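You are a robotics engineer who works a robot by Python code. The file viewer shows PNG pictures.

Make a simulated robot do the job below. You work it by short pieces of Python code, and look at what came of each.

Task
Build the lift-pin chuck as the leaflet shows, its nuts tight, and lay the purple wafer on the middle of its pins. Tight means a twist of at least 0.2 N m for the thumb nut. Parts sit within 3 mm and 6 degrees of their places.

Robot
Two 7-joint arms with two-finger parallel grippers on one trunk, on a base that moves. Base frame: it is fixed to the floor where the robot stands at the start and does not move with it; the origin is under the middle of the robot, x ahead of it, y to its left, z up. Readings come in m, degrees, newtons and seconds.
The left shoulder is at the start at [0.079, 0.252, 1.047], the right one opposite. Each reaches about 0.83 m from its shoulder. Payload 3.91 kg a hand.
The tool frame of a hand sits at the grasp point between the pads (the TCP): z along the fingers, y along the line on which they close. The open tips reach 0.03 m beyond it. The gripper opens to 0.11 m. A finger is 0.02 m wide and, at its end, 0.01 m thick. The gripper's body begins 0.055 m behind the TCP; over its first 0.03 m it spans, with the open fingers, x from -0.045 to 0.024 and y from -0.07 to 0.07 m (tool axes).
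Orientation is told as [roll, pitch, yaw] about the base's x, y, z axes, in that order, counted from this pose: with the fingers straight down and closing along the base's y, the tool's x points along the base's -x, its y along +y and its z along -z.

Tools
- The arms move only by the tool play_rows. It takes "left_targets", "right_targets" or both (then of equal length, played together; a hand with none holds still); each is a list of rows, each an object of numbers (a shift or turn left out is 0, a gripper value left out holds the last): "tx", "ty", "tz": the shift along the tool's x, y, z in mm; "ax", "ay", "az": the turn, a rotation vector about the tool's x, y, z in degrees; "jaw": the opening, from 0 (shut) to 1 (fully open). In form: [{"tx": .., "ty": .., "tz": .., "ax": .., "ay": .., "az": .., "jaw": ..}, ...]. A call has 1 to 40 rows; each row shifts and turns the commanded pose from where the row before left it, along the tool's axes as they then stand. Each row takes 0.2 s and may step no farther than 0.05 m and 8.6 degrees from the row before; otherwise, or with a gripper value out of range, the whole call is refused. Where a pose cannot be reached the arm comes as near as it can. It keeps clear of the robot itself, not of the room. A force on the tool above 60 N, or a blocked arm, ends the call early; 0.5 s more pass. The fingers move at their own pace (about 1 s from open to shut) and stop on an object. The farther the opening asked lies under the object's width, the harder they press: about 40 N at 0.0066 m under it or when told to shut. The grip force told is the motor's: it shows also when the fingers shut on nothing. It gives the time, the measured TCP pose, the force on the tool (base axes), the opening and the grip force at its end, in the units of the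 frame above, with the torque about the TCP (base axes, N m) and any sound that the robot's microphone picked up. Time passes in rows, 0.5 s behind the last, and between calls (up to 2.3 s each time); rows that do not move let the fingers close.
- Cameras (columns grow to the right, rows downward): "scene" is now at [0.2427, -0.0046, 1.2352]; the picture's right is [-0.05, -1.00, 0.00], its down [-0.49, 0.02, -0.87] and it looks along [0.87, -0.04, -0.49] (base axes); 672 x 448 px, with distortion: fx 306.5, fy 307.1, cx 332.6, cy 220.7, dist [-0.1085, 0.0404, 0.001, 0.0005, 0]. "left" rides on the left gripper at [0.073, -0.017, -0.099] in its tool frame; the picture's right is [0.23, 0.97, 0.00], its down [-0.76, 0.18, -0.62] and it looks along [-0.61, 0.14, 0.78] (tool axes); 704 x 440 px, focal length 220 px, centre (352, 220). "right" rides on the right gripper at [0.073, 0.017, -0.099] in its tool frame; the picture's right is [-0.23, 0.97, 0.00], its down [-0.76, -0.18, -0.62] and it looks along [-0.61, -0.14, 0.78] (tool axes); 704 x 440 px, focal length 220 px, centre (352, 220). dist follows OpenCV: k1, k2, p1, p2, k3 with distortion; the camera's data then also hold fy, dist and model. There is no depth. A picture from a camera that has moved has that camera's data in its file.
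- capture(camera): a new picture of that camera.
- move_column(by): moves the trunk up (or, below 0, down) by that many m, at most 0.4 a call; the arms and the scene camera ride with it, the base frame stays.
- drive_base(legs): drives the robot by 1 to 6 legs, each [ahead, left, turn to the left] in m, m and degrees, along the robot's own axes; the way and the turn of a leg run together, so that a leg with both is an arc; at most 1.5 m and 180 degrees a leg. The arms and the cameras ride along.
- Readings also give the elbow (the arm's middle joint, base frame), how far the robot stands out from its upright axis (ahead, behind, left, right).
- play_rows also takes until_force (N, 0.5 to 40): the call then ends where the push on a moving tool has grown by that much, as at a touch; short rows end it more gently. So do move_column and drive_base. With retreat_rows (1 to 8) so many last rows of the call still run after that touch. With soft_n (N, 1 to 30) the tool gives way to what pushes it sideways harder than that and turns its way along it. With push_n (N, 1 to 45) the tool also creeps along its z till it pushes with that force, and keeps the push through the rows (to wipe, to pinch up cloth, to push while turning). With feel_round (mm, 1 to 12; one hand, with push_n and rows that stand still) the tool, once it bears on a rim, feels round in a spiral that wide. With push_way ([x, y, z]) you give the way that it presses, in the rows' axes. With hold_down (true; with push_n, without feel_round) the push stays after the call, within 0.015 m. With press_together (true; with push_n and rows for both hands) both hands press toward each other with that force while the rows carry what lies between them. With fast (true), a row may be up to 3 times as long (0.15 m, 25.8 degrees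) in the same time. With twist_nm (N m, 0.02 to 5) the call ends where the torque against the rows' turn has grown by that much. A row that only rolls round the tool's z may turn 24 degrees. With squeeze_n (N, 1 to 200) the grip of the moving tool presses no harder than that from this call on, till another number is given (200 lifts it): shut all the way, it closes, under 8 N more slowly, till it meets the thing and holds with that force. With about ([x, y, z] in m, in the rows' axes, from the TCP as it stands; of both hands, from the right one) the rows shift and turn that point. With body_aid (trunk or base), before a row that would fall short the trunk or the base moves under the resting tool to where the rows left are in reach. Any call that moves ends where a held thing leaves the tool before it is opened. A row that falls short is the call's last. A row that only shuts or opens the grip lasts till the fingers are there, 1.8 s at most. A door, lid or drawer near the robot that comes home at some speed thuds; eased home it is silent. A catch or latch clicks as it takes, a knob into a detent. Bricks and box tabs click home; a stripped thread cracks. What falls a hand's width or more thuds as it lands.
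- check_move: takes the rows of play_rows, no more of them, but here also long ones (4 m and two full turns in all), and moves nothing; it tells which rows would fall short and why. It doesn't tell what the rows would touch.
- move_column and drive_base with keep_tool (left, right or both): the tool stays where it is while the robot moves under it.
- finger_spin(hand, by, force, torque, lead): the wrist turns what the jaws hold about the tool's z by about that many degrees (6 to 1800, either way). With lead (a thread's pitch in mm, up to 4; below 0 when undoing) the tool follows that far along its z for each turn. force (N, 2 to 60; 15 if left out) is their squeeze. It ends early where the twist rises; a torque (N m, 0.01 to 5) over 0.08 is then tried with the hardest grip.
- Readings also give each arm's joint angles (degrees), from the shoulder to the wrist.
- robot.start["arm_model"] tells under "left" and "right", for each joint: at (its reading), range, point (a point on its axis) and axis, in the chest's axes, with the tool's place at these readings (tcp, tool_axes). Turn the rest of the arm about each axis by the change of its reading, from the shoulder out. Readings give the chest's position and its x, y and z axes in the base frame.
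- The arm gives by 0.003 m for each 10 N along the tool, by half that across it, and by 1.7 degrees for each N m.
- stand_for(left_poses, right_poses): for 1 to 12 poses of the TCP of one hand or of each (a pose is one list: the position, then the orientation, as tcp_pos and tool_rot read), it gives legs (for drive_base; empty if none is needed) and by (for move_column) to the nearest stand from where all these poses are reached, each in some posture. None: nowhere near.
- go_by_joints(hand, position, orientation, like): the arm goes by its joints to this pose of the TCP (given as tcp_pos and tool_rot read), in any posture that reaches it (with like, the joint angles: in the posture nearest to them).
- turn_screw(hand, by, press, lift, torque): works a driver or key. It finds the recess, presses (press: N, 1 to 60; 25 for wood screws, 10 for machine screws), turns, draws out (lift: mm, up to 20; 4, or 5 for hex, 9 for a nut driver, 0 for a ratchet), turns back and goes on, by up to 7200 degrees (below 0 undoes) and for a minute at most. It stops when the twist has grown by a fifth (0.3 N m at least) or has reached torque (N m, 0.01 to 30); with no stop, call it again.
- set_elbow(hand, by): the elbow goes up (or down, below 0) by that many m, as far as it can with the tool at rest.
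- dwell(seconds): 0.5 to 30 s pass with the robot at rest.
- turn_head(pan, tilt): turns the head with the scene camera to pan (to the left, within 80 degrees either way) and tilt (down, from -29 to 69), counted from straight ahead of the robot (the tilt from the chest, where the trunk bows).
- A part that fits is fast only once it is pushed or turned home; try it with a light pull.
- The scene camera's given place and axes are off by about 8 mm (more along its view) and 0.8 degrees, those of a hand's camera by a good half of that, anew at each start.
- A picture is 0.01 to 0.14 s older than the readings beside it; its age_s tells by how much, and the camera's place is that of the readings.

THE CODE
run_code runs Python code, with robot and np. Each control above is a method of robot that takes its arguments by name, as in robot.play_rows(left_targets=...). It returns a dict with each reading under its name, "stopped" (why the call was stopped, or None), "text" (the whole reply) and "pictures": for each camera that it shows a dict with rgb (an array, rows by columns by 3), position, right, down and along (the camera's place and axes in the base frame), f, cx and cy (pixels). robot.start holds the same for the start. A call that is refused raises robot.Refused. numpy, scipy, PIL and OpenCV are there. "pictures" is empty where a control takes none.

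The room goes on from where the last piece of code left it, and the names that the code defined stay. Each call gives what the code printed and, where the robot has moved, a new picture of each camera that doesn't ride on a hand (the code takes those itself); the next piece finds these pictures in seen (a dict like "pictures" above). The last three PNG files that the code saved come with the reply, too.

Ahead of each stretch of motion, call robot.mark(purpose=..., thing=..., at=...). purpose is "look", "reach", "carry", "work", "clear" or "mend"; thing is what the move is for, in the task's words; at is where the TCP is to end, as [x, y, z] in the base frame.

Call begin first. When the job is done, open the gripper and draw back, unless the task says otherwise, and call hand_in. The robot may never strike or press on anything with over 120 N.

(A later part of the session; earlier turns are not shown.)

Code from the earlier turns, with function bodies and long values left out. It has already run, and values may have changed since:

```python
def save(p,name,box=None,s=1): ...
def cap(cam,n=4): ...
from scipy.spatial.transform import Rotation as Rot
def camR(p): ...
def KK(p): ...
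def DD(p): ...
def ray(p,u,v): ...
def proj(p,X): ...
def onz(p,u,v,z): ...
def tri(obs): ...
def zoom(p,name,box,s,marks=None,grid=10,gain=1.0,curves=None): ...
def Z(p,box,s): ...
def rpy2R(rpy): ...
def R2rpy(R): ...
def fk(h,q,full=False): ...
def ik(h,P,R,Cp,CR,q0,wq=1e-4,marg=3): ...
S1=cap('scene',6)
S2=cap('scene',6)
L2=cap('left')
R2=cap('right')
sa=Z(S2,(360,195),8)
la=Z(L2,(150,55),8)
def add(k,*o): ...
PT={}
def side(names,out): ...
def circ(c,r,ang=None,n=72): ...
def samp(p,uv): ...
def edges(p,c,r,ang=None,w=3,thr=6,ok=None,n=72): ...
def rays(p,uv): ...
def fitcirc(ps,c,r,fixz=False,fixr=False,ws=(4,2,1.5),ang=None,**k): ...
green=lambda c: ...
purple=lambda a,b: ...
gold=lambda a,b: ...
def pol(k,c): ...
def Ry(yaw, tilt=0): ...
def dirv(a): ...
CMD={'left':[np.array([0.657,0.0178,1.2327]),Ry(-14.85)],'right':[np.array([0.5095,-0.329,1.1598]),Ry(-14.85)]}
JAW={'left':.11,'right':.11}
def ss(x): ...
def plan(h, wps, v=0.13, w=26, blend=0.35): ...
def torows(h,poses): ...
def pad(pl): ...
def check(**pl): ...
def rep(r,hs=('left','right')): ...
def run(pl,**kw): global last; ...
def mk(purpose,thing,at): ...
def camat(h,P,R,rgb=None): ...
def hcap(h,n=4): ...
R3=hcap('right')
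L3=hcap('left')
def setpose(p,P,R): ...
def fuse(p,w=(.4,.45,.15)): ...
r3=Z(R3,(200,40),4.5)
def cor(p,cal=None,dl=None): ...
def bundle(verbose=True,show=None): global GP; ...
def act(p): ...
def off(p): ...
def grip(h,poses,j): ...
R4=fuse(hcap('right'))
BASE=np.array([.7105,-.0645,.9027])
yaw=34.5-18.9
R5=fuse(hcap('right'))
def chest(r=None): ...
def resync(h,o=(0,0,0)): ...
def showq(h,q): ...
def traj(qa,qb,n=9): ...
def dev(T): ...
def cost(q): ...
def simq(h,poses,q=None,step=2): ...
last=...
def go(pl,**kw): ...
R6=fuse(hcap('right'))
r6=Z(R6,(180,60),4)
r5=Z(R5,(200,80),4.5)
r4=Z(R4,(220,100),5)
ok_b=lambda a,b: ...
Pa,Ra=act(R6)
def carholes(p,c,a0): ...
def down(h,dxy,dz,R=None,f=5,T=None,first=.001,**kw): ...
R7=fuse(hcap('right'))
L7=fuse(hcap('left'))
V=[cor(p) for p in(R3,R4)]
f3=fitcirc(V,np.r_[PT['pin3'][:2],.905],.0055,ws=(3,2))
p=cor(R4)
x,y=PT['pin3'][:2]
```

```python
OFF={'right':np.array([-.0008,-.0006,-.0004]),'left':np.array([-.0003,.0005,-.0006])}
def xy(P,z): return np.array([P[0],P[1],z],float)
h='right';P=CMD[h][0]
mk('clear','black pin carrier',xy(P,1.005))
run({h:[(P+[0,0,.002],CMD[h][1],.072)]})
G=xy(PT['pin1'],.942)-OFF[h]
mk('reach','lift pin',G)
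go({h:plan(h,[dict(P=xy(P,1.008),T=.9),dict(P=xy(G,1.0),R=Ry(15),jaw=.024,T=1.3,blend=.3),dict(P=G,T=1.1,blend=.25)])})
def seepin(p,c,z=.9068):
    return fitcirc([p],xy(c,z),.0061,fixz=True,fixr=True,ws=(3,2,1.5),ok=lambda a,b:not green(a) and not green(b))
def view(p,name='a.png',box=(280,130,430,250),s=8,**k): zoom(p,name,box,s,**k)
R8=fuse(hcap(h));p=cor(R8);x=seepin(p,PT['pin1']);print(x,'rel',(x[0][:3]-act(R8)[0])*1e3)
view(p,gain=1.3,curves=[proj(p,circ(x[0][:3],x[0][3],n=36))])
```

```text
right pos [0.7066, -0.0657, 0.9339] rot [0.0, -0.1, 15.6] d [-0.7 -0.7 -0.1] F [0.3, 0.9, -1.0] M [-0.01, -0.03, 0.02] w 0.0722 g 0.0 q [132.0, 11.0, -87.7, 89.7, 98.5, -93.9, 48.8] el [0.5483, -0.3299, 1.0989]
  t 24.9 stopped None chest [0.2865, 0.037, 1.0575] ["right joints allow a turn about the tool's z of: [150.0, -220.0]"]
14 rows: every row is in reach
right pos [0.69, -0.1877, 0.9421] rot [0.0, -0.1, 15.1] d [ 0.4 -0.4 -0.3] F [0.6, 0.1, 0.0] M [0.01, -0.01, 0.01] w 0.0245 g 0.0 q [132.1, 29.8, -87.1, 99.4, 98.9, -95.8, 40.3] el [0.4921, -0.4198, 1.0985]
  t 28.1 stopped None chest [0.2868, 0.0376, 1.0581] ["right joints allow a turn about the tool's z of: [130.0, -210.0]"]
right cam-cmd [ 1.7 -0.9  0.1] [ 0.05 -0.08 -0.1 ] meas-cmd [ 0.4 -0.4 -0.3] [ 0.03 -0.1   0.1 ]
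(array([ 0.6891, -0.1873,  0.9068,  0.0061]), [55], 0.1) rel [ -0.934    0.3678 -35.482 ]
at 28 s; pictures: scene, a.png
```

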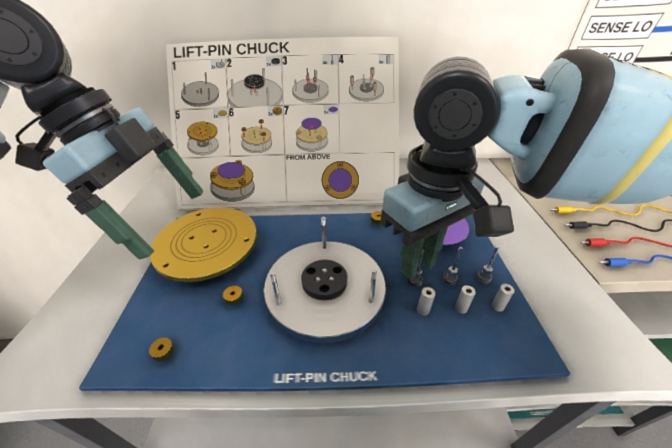

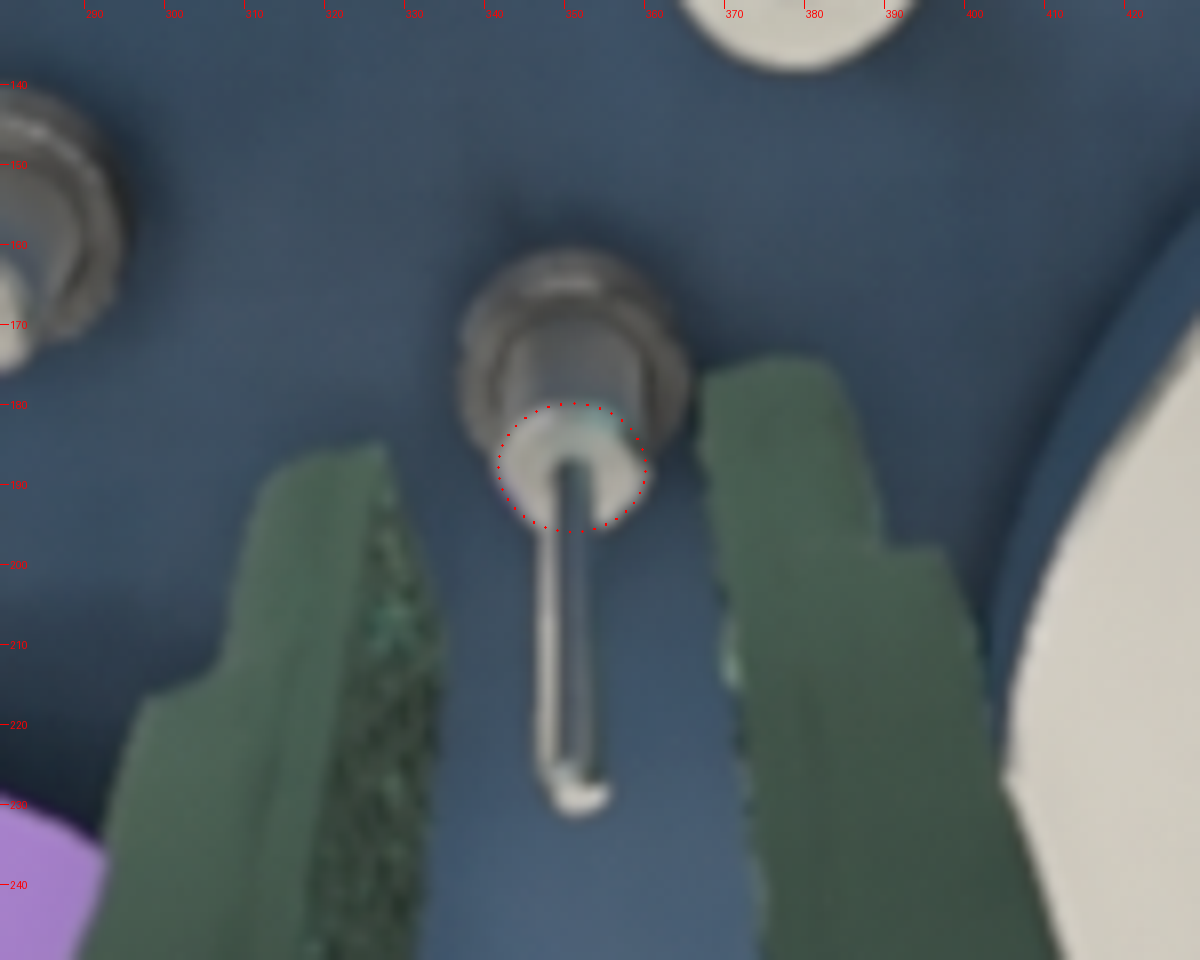

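```python
BASE=np.array([.7111,-.0645,.902])
def close(h,d,sq):
    P=CMD[h][0]+[d[0],d[1],0];return run({h:[(P,CMD[h][1],JAW[h]),(P,CMD[h][1],0)]},squeeze_n=sq)
close(h,(-.0009,.0004),20)
R9=fuse(hcap(h));view(cor(R9),'a.png',gain=1.3)
T=xy(BASE+dirv(44.9)*.02,.975)-OFF[h];P=CMD[h][0]
mk('carry','lift pin',xy(T,.962))
if .002<last['right_gripper_width']<.005:
    go({h:plan(h,[dict(P=xy(P,1.005),T=.9),dict(P=xy(T,1.005),T=1.4,blend=.3),dict(P=T,T=.8,blend=.35)])})
    R10=fuse(hcap(h));L10=fuse(hcap('left'));view(cor(R10),'b.png',gain=1.5);zoom(L10,'c.png',(260,160,400,260),8,gain=1.3)
```

```text
right pos [0.6899, -0.1877, 0.942] rot [0.0, -0.1, 15.1] d [ 1.2 -0.8 -0.4] F [0.6, 0.4, -0.8] M [-0.03, 0.01, -0.03] w 0.0026 g 38.6 q [132.1, 29.8, -87.1, 99.4, 98.9, -95.8, 40.3] el [0.4921, -0.4198, 1.0985]
  t 29.6 stopped None chest [0.2868, 0.0375, 1.0581] ["right joints allow a turn about the tool's z of: [130.0, -210.0]"]
right cam-cmd [ 2.6 -1.2  0.1] [ 0.08 -0.08 -0.08] meas-cmd [ 1.2 -0.8 -0.4] [ 0.03 -0.1   0.1 ]
13 rows: every row is in reach
right pos [0.7259, -0.0512, 0.9737] rot [0.1, -0.1, 15.1] d [-0.2 -1.4 -1.7] F [0.6, 0.1, 0.2] M [0.0, 0.02, -0.01] w 0.0031 g 21.5 q [135.8, 6.4, -86.2, 80.7, 101.6, -96.9, 45.5] el [0.5515, -0.3008, 1.1199]
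  t 32.5 stopped None chest [0.2869, 0.0375, 1.0578] ["right joints allow a turn about the tool's z of: [130.0, -210.0]"]
right cam-cmd [ 1.3 -0.9 -0.1] [-0.   -0.1   0.01] meas-cmd [-0.2 -1.4 -1.7] [ 0.12 -0.07  0.1 ]
left cam-cmd [-1.8 -0.1 -0.2] [-0.15 -0.24  0.12] meas-cmd [-0.4  0.9 -1.1] [ 0.  0. -0.]
at 33 s; pictures: scene, a.png, b.png, c.png
```

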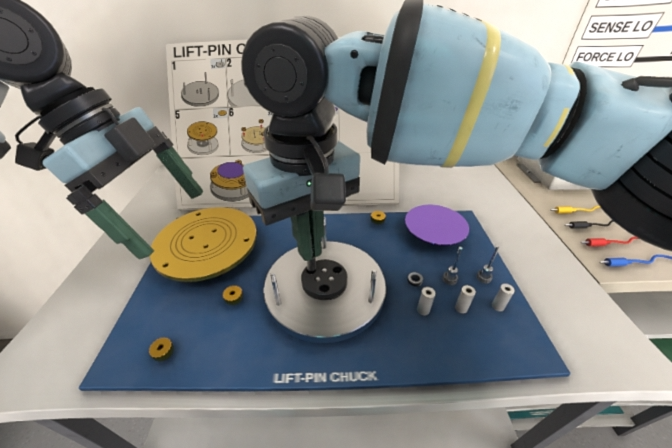

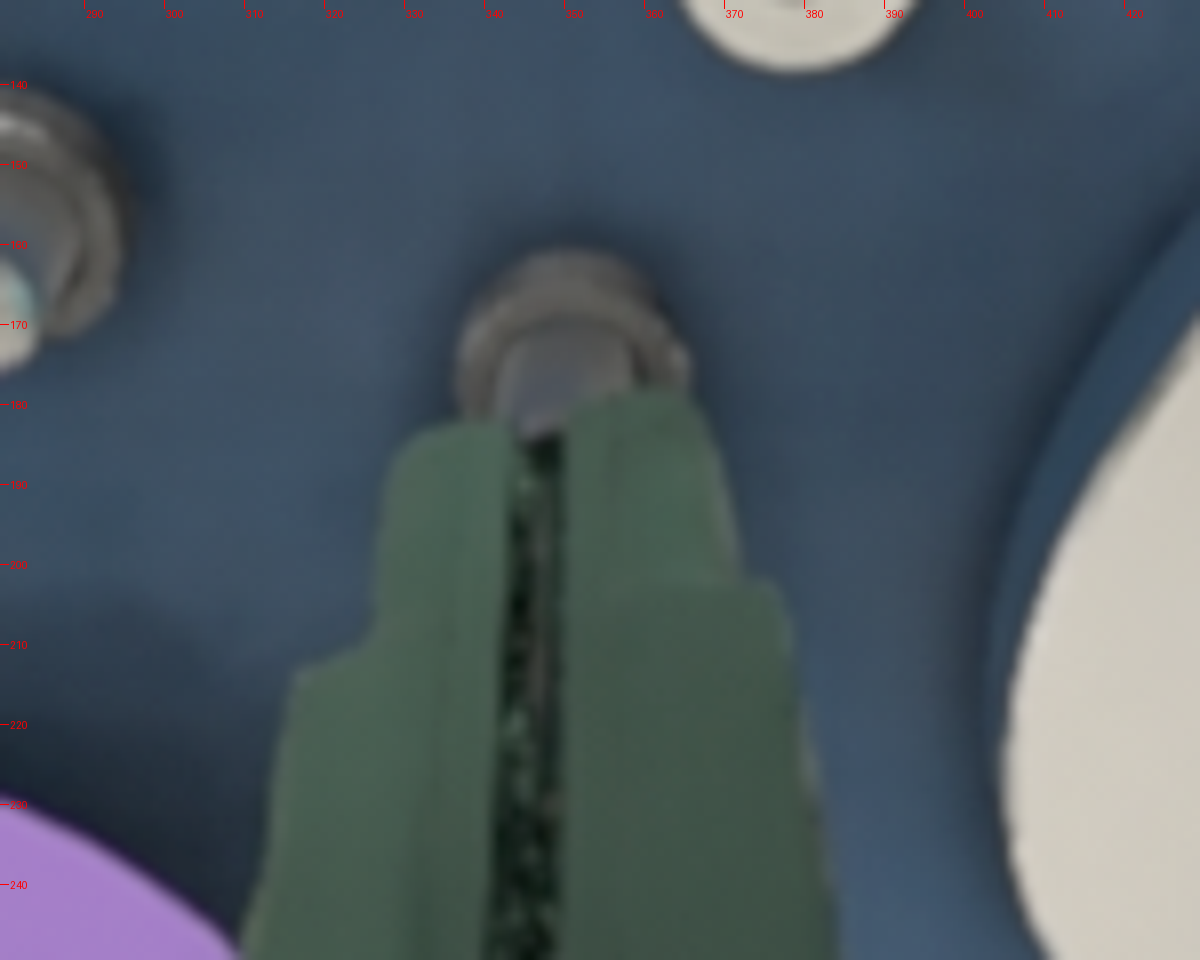

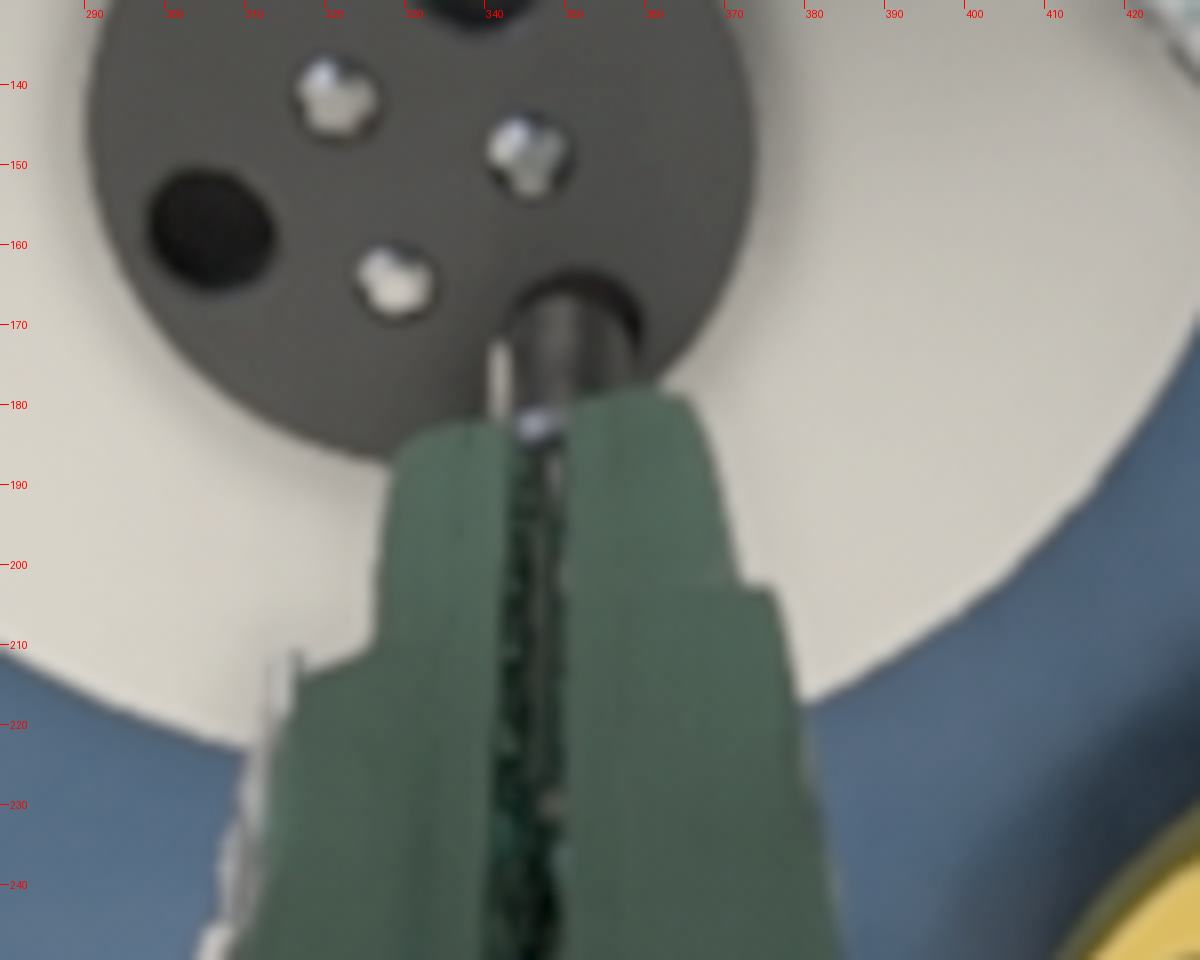

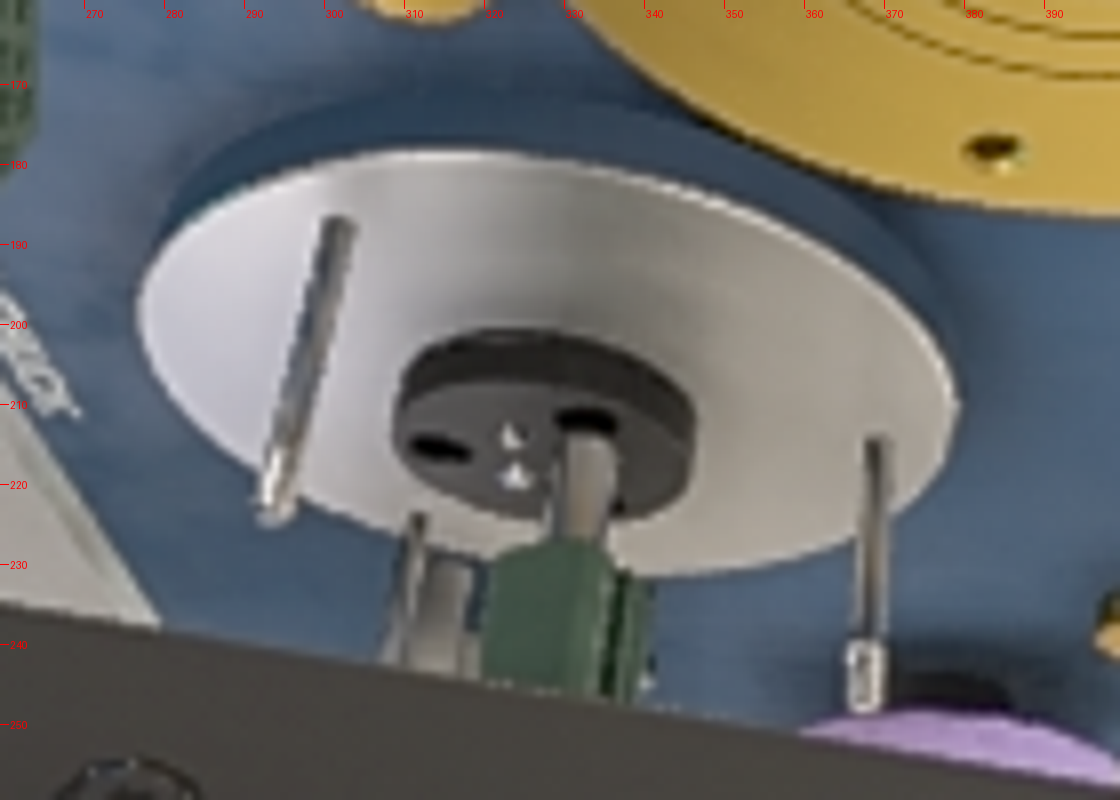

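```python
def seecar(p,c=None):
    c=xy(BASE if c is None else c,.914)
    x=fitcirc([p],c,.03,fixz=True,ws=(3,2),ang=np.arange(-110,130,4),ok=lambda a,b:not green(a) and not green(b) and b[0]>120 and a[0]<90);return x
p=cor(R10);Pa,Ra=act(R10);print(Pa,seecar(p))
for a in(44.9,-75.1,164.9):
    x=fitcirc([p],xy(BASE+dirv(a)*.02,.914),.006,fixz=True,ws=(2,1.5),thr=2,ok=lambda a,b:a[0]<b[0]-8 and not green(a)and not green(b));print(a,x,x[0][:3]-dirv(a)*.02)
pb=Pa+Ra@[.0008,0,.057];A=xy(BASE+dirv(44.9)*.02,.914);print(pb,A)
view(p,'a.png',box=(325,150,375,195),s=20,gain=1.8,curves=[proj(p,circ(pb,.0058,n=36)),proj(p,circ(A,.006,n=72))])
q=cor(L10);zoom(q,'b.png',(305,195,355,235),20,gain=1.3,curves=[proj(q,circ(pb,.0058,n=36)),proj(q,circ(A,.006,n=72))])
```

```text
[ 0.7262 -0.0506  0.9746] (array([ 0.7111, -0.0639,  0.914 ,  0.0295]), [34], 0.01)
44.9 (array([ 0.7256, -0.0499,  0.914 ,  0.0067]), [46], 0.15) [ 0.7115 -0.064   0.914 ]
-75.1 (array([ 0.7165, -0.0831,  0.914 ,  0.0059]), [72], 0.06) [ 0.7114 -0.0638  0.914 ]
164.9 (array([ 0.692 , -0.059 ,  0.914 ,  0.0061]), [69], 0.07) [ 0.7113 -0.0642  0.914 ]
[ 0.7255 -0.0507  0.9176] [ 0.7253 -0.0504  0.914 ]
at 33 s; pictures: a.png, b.png
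```

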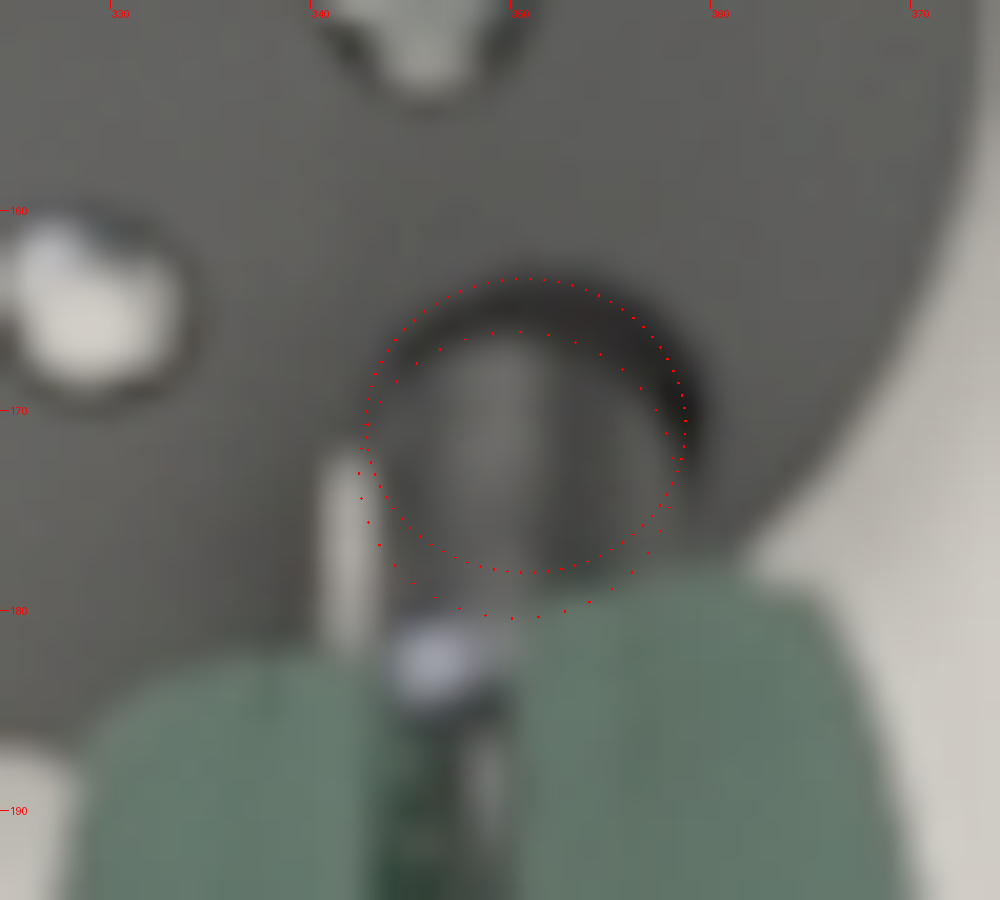

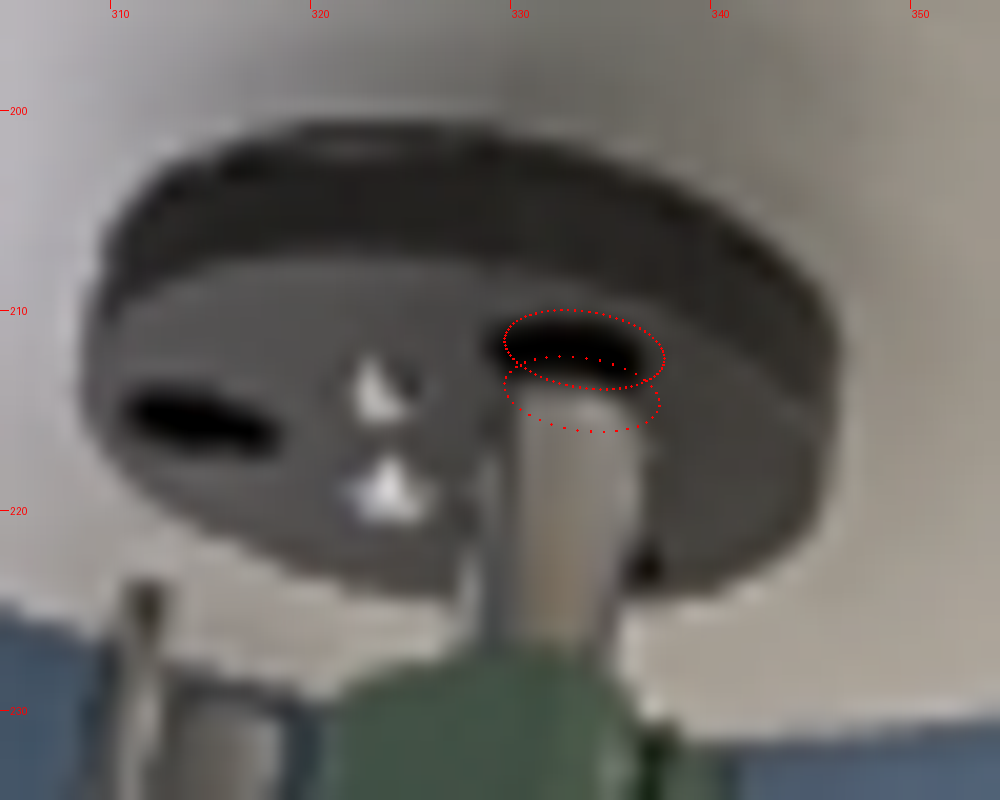

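```python
down('right',(-.0001,.0012),.017,f=4,first=.0015)
R11=fuse(hcap(h));L11=fuse(hcap('left'));view(cor(R11),'a.png',gain=1.6);zoom(L11,'b.png',(305,195,355,235),16,gain=1.3)
```

```text
8 rows: every row is in reach
right pos [0.7262, -0.0489, 0.9602] rot [0.0, -0.2, 15.1] d [ 0.2 -0.3  1.8] F [1.4, 0.8, 2.9] M [-0.03, 0.0, 0.01] w 0.0031 g 21.5 q [134.4, 6.6, -86.8, 81.7, 100.3, -95.8, 46.0] el [0.5512, -0.3044, 1.1153]
  t 34.3 stopped None chest [0.2867, 0.0376, 1.0578] ["right joints allow a turn about the tool's z of: [130.0, -210.0]"]
went down 13.5
right cam-cmd [-0.1 -1.7  3.2] [ 0.08 -0.11  0.06] meas-cmd [ 0.2 -0.3  1.8] [ 0.05 -0.19  0.1 ]
left cam-cmd [-2.   0.  -0.1] [-0.15 -0.25  0.12] meas-cmd [-0.6  1.  -1. ] [ 0.  0. -0.]
at 34 s; pictures: scene, a.png, b.png
```

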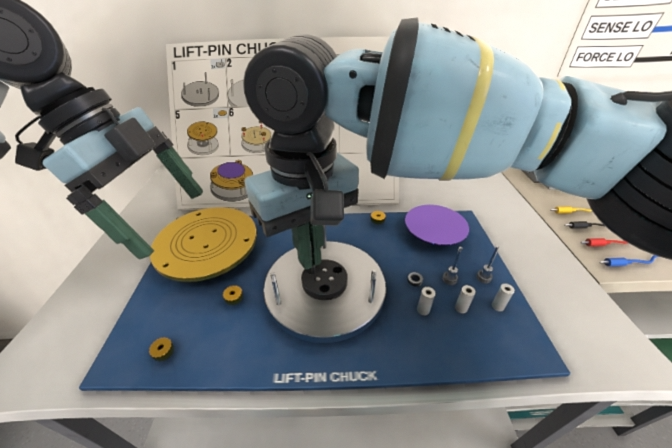

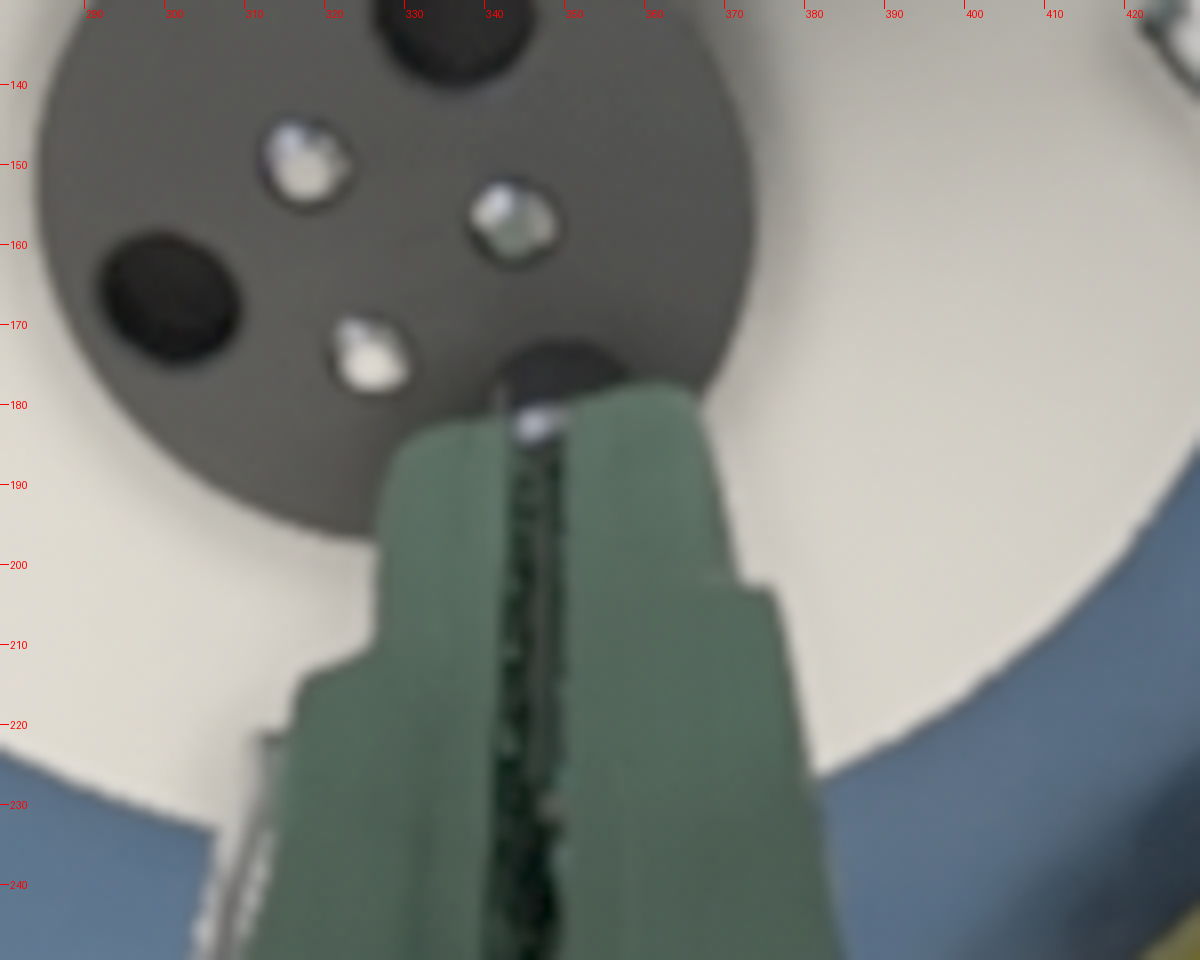

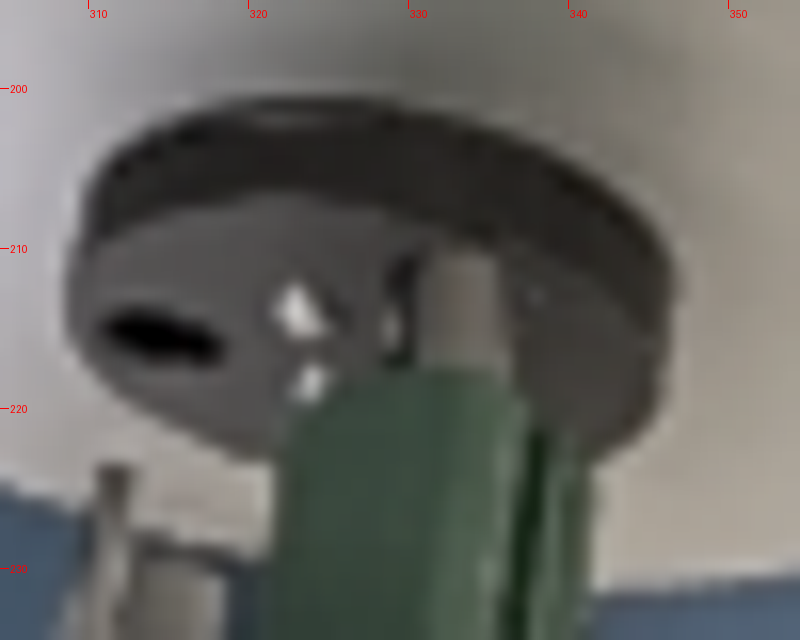

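```python
def leave_to(h,thing,nxt,G,yawG,jopen,jnext,zup,zover=None,dz0=.001):
    P=CMD[h][0];mk('clear',thing,xy(P,zup))
    run({h:[(P+[0,0,dz0],CMD[h][1],jopen)]})
    mk('reach',nxt,G);zover=zup if zover is None else zover
    d=np.linalg.norm((G-P)[:2]);a=np.degrees(np.linalg.norm(Rot.from_matrix(Ry(yawG)@CMD[h][1].T).as_rotvec()))
    return go({h:plan(h,[dict(P=xy(P,zup),T=.8),dict(P=xy(G,zover),R=Ry(yawG),jaw=jnext,T=max(1.2,d/.14,a/26),blend=.25),dict(P=G,T=1.1,blend=.25)])})
OP=np.array([.0001,-.0008,-.0002])
leave_to(h,'lift pin','lift pin',xy(PT['pin2'],.942)-OP,15,.02,.022,1.01,1.0)
R12=fuse(hcap(h));p=cor(R12);x=seepin(p,PT['pin2']);print(x,'rel',(x[0][:3]-act(R12)[0])*1e3)
view(p,gain=1.3,s=6,curves=[proj(p,circ(x[0][:3],x[0][3],n=36))]);zoom(cap('left'),'b.png',(260,160,400,260),8,gain=1.3)
```

```text
right pos [0.7241, -0.0497, 0.9593] rot [0.0, -0.2, 15.1] d [-1.9 -1.1 -0.1] F [-0.7, -0.2, 0.3] M [-0.02, -0.01, 0.01] w 0.02 g 0.1 q [134.3, 6.6, -86.8, 82.1, 100.3, -95.7, 46.3] el [0.5512, -0.3044, 1.1153]
  t 34.9 stopped None chest [0.2869, 0.0375, 1.0578] ["right joints allow a turn about the tool's z of: [130.0, -210.0]"]
15 rows: every row is in reach
right pos [0.6774, -0.2367, 0.9432] rot [-0.1, 0.0, 15.1] d [ 1.6 -1.5  1. ] F [-0.7, 0.3, 0.0] M [-0.01, 0.02, 0.0] w 0.0231 g 0.0 q [131.9, 37.2, -86.6, 102.5, 98.6, -97.0, 36.1] el [0.465, -0.4553, 1.091]
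  t 38.2 stopped None chest [0.2875, 0.0372, 1.0576] ["right joints allow a turn about the tool's z of: [140.0, -200.0]"]
right cam-cmd [ 1.9 -1.3  0.4] [-0.17 -0.01 -0.05] meas-cmd [ 1.6 -1.5  1. ] [-0.1  -0.03  0.1 ]
(array([ 0.676 , -0.2362,  0.9068,  0.0061]), [56], 0.23) rel [ -0.7775  -0.1384 -35.9108]
at 38 s; pictures: scene, a.png, b.png
```

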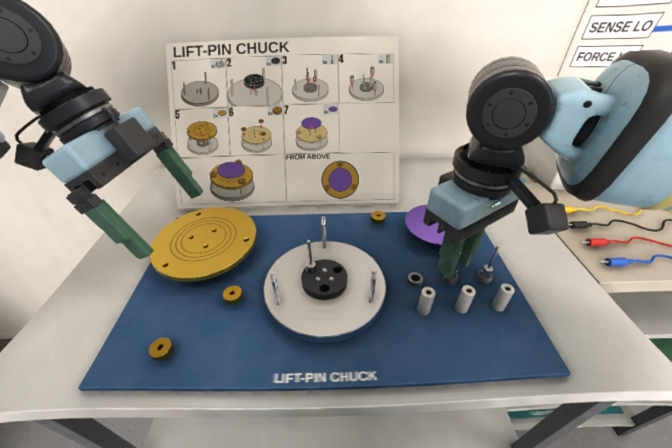

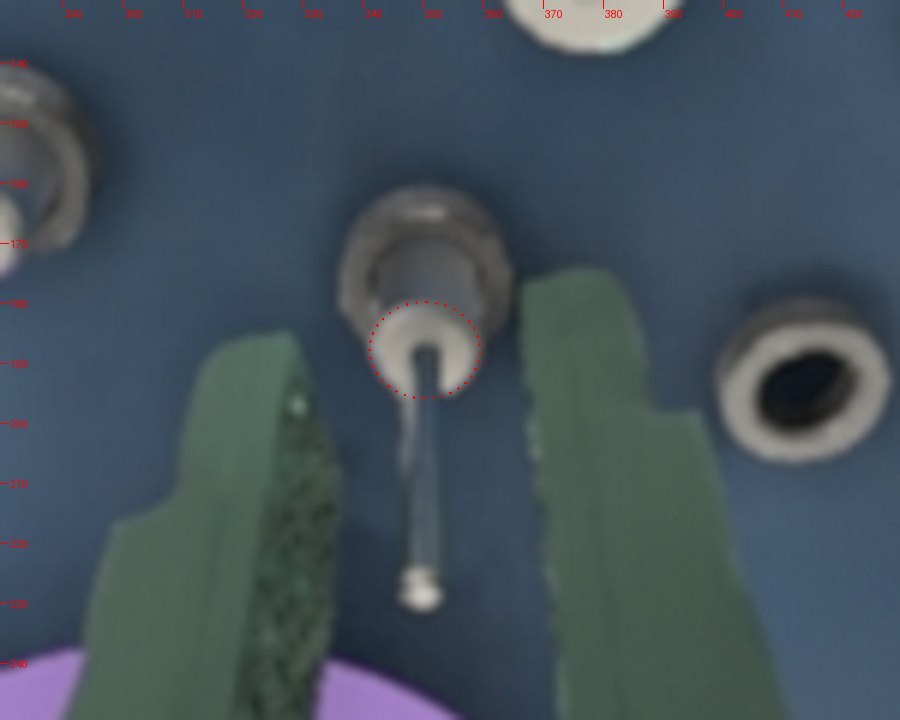

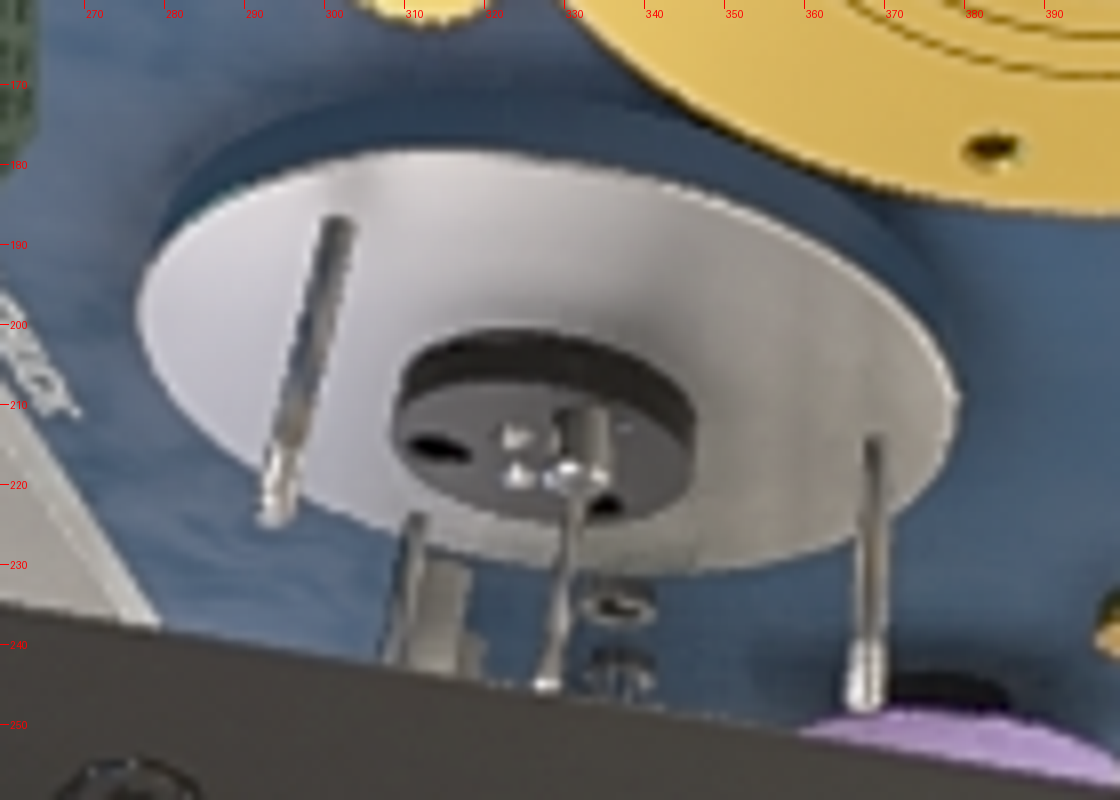

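```python
def close(h,sq): return run({h:[(CMD[h][0],CMD[h][1],0)]},squeeze_n=sq)
def pincheck(ang,xo=.0008,zo=.0575):
    global Rk
    Rk=fuse(hcap(h));p=cor(Rk);Pa,Ra=act(Rk);c=seecar(p)[0][:3];print('carrier',c)
    A=c+dirv(ang)*.02;pb=Pa+Ra@[xo,-.0004,zo];print('pocket-pin',(A-pb)*1e3)
    view(p,'a.png',box=(305,135,395,210),s=12,gain=1.8,curves=[proj(p,circ(pb,.0058,n=36)),proj(p,circ(A,.006,n=72)),proj(p,circ(c,.0295))])
    q=cap('left');zoom(q,'b.png',(295,195,365,255),12,gain=1.3);return A-pb
close(h,20)
T=xy(BASE+dirv(-75.1)*.02,.9755)+[.0005,.0016,0];P=CMD[h][0]
mk('carry','lift pin',xy(T,.961))
if .002<last['right_gripper_width']<.005:
    go({h:plan(h,[dict(P=xy(P,1.005),T=.9),dict(P=xy(T,1.005),T=1.4,blend=.3),dict(P=T,T=.8,blend=.35)])})
    e=pincheck(-75.1)
```

```text
right pos [0.6774, -0.2367, 0.9433] rot [-0.1, 0.0, 15.1] d [ 1.6 -1.5  1.1] F [0.2, 0.3, 0.5] M [0.01, 0.01, -0.02] w 0.0027 g 39.8 q [131.9, 37.2, -86.6, 102.5, 98.6, -97.0, 36.1] el [0.465, -0.4553, 1.091]
  t 39.5 stopped None chest [0.2874, 0.0373, 1.0576] ['left_mean force: [0.24, -0.04, 0.09]', 'right_mean force: [-0.08, 0.18, -0.01]', "right joints allow a turn about the tool's z of: [140.0, -200.0]"]
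13 rows: every row is in reach
right pos [0.7171, -0.0833, 0.9746] rot [-0.1, 0.0, 15.1] d [ 0.4 -1.1 -0.9] F [0.2, 0.2, -0.9] M [-0.01, 0.01, -0.01] w 0.0029 g 20.8 q [135.4, 12.0, -85.8, 85.8, 101.4, -97.6, 45.0] el [0.5422, -0.3327, 1.1183]
  t 42.4 stopped None chest [0.2874, 0.0372, 1.0579] ["right joints allow a turn about the tool's z of: [130.0, -210.0]"]
right cam-cmd [ 1.7 -2.5 -0.3] [-0.19 -0.04  0.05] meas-cmd [ 0.4 -1.1 -0.9] [-0.1  -0.03  0.1 ]
carrier [ 0.7105 -0.0632  0.914 ]
pocket-pin [-0.8629  1.2737 -3.5574]
at 42 s; pictures: scene, a.png, b.png
```

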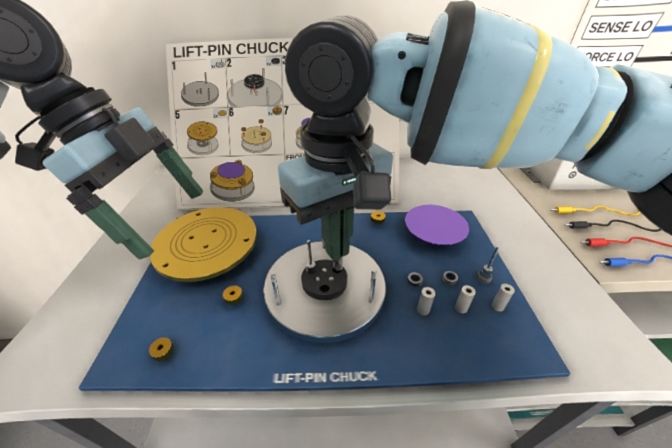

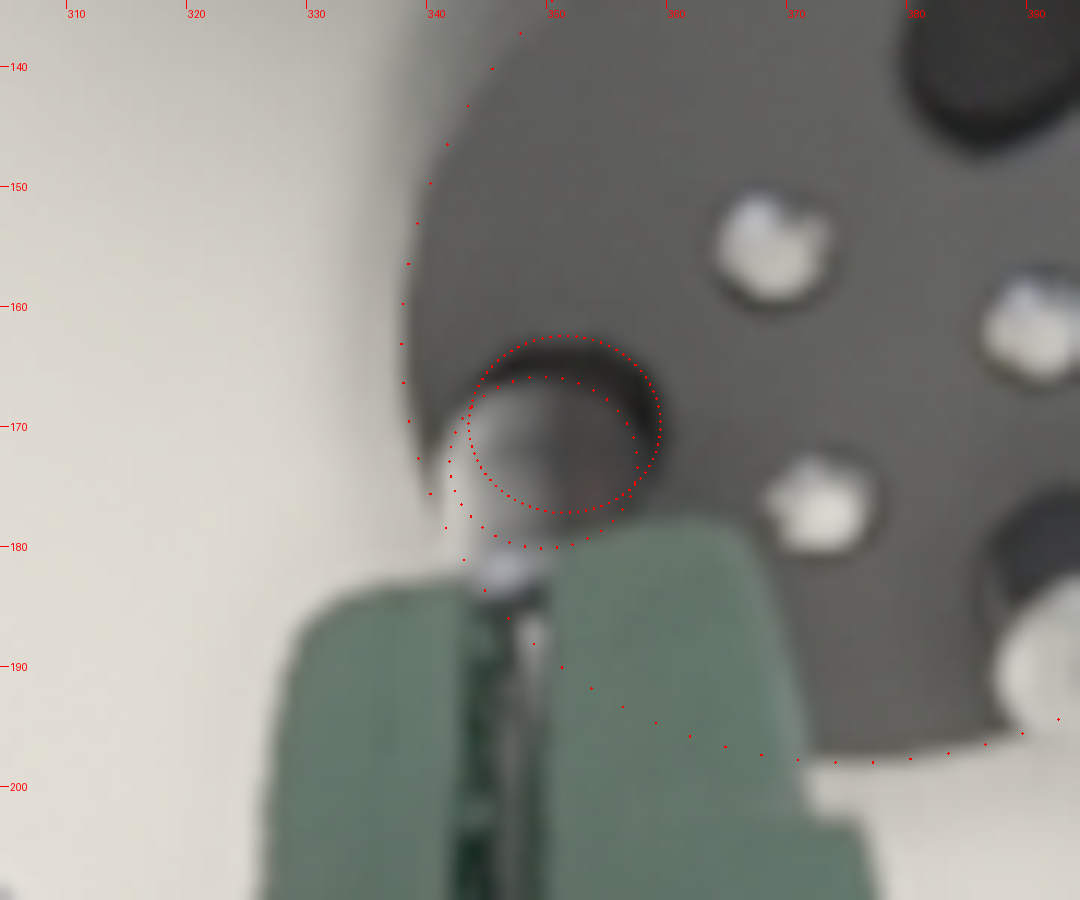

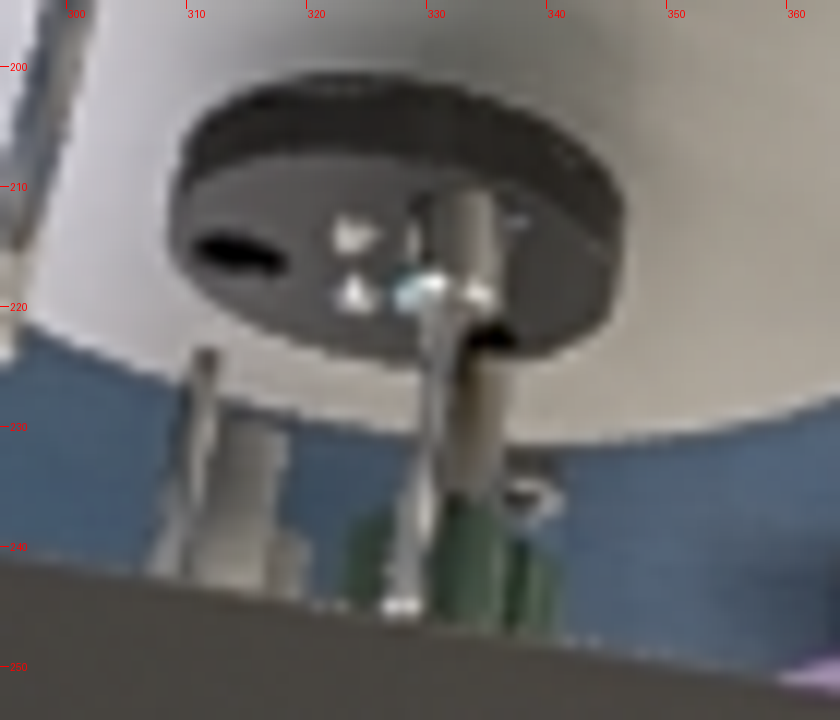

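```python
z0=last['right_tcp_pos'][2]
down('right',(-.0006,.0012),.017,f=4,first=.0015)
if z0-last['right_tcp_pos'][2]>.0118:
    OP=np.array([.0008,-.0012,.0002])
    leave_to(h,'lift pin','lift pin',xy(PT['pin3'],.942)-OP,15,.018,.022,1.01,1.0,dz0=.002)
    R13=fuse(hcap(h));p=cor(R13);x=seepin(p,PT['pin3']);print(x,'rel',(x[0][:3]-act(R13)[0])*1e3)
    view(p,gain=1.3,s=6,curves=[proj(p,circ(x[0][:3],x[0][3],n=36))]);zoom(cap('left'),'b.png',(260,160,400,260),8,gain=1.3)
```

```text
8 rows: every row is in reach
right pos [0.7165, -0.0824, 0.9617] rot [-0.2, -0.2, 15.1] d [ 0.4 -1.4  3.2] F [3.2, -1.3, 0.4] M [-0.05, -0.13, 0.01] w 0.0029 g 21.4 q [134.1, 12.1, -86.3, 87.1, 100.1, -96.5, 45.9] el [0.5425, -0.3333, 1.1124]
  t 44.6 stopped stopped in row 8 (right hand): the force on the tool changed by as much as was asked; the commanded pose now lies on the row's line, as far along as the tool got chest [0.2876, 0.0372, 1.0579] ["right joints allow a turn about the tool's z of: [130.0, -210.0]", "stopped in row 8 (right hand): the force on the tool changed by as much as was asked; the commanded pose now lies on the row's line, as far along as the tool got"]
went down 12.9
right pos [0.7163, -0.0816, 0.9634] rot [0.0, 0.2, 15.1] d [ 0.2 -0.6 -1.2] F [1.1, 0.6, -0.8] M [0.0, -0.03, 0.04] w 0.0181 g 0.0 q [134.2, 12.0, -86.1, 86.7, 100.6, -96.9, 45.7] el [0.5425, -0.3333, 1.1124]
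  t 45.3 stopped None chest [0.2874, 0.0373, 1.0579] ["right joints allow a turn about the tool's z of: [130.0, -210.0]"]
15 rows: every row is in reach
right pos [0.6621, -0.2827, 0.9398] rot [0.0, 0.1, 15.1] d [-0.3 -0.1 -2. ] F [0.7, -0.5, 0.1] M [0.03, 0.01, 0.03] w 0.021 g 0.1 q [129.8, 44.5, -84.4, 104.9, 97.3, -98.7, 31.3] el [0.4333, -0.4817, 1.0794]
  t 48.6 stopped None chest [0.2874, 0.0373, 1.0581] ["right joints allow a turn about the tool's z of: [140.0, -200.0]"]
right cam-cmd [ 0.5 -1.6 -2.7] [-0.1   0.09 -0.04] meas-cmd [-0.3 -0.1 -2. ] [-0.03  0.1   0.1 ]
(array([ 0.6641, -0.2841,  0.9068,  0.0061]), [55], 0.1) rel [  1.7492  -1.2184 -33.6923]
at 49 s; pictures: scene, a.png, b.png
```

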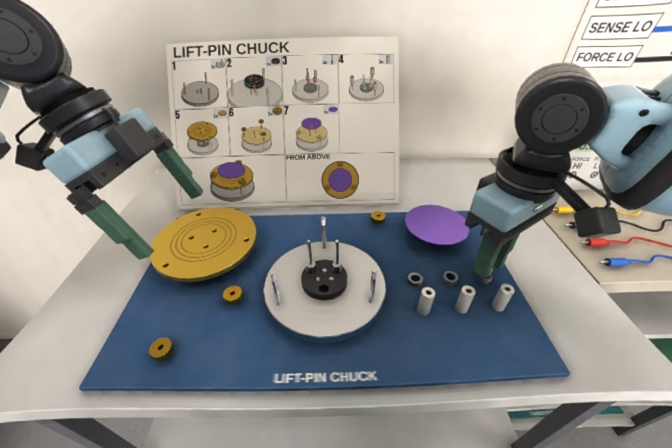

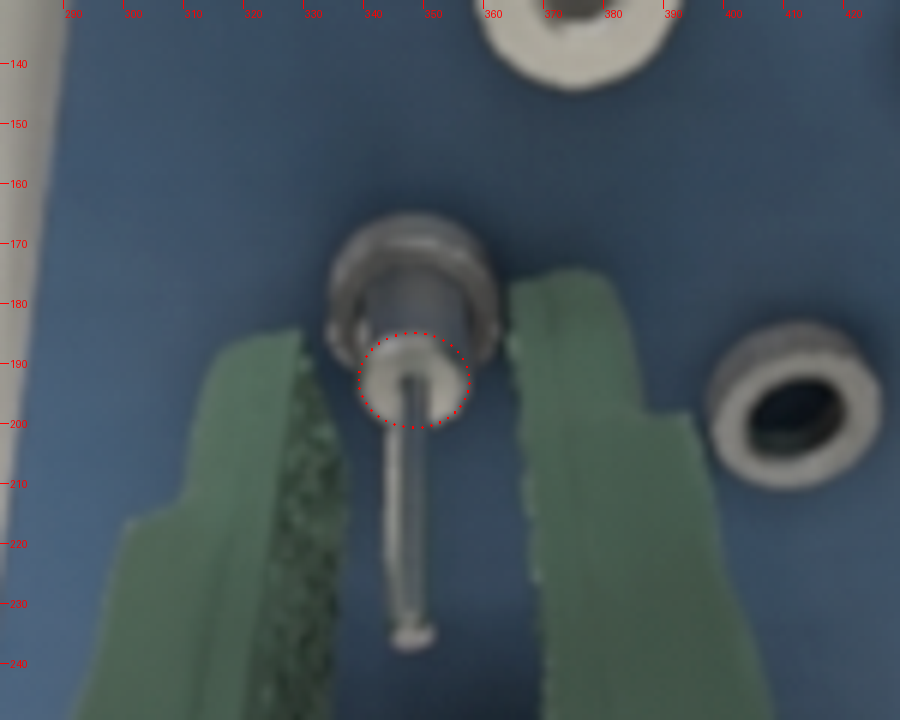

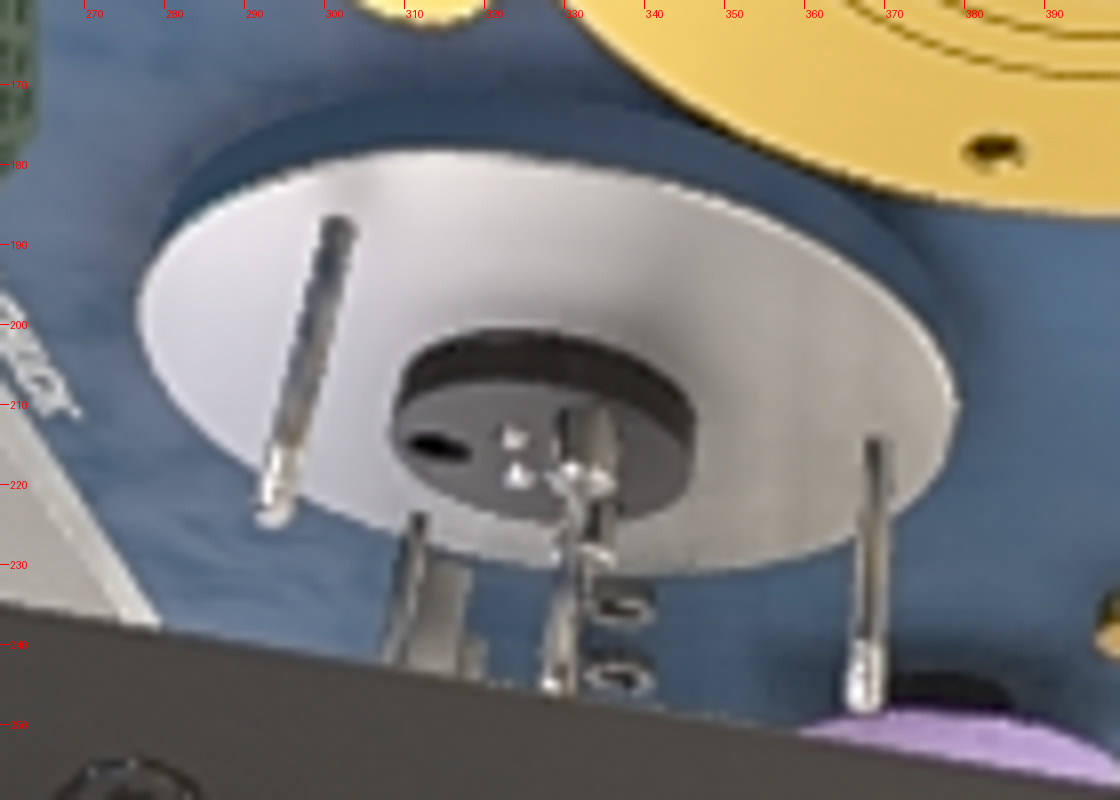

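```python
CMD[h][0][2]-=.0017
def closeat(h,d,sq):
    P=CMD[h][0]+d;return run({h:[(P,CMD[h][1],JAW[h]),(P,CMD[h][1],0)]},squeeze_n=sq)
closeat(h,np.array([.0014,-.001,.001]),20)
T=xy(BASE+dirv(164.9)*.02,.9745)+[-.0004,.002,0];P=CMD[h][0]
mk('carry','lift pin',xy(T,.96))
if .002<last['right_gripper_width']<.005:
    zg=last['right_tcp_pos'][2]
    go({h:plan(h,[dict(P=xy(P,1.03),T=1.0),dict(P=xy(T,1.03),T=1.7,blend=.4),dict(P=T,T=1.0,blend=.25)])})
    e=pincheck(164.9,0,zg-.885)
```

```text
right pos [0.6639, -0.2834, 0.9421] rot [0.0, 0.1, 15.0] d [0.1 0.2 1. ] F [-0.1, 0.2, -0.2] M [0.0, 0.0, 0.0] w 0.0028 g 27.6 q [129.9, 44.4, -84.3, 104.4, 97.4, -99.0, 30.9] el [0.4333, -0.4817, 1.0794]
  t 49.9 stopped None chest [0.2874, 0.0373, 1.0581] ["right joints allow a turn about the tool's z of: [140.0, -200.0]"]
16 rows: every row is in reach
right pos [0.6925, -0.0574, 0.9749] rot [0.0, 0.1, 15.0] d [ 1.1 -0.1  0.4] F [0.2, -0.5, -0.1] M [-0.01, 0.04, -0.04] w 0.0031 g 20.7 q [138.0, 10.7, -88.2, 90.5, 104.8, -94.4, 50.7] el [0.5403, -0.3247, 1.1342]
  t 53.5 stopped None chest [0.2867, 0.0371, 1.0575] ["right joints allow a turn about the tool's z of: [140.0, -220.0]"]
right cam-cmd [ 0.9 -0.9 -0. ] [-0.    0.26 -0.17] meas-cmd [ 1.1 -0.1  0.4] [-0.03  0.1  -0.  ]
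carrier [ 0.7102 -0.0634  0.914 ]
pocket-pin [-1.1219 -0.3239 -3.5739]
at 54 s; pictures: scene, a.png, b.png
```

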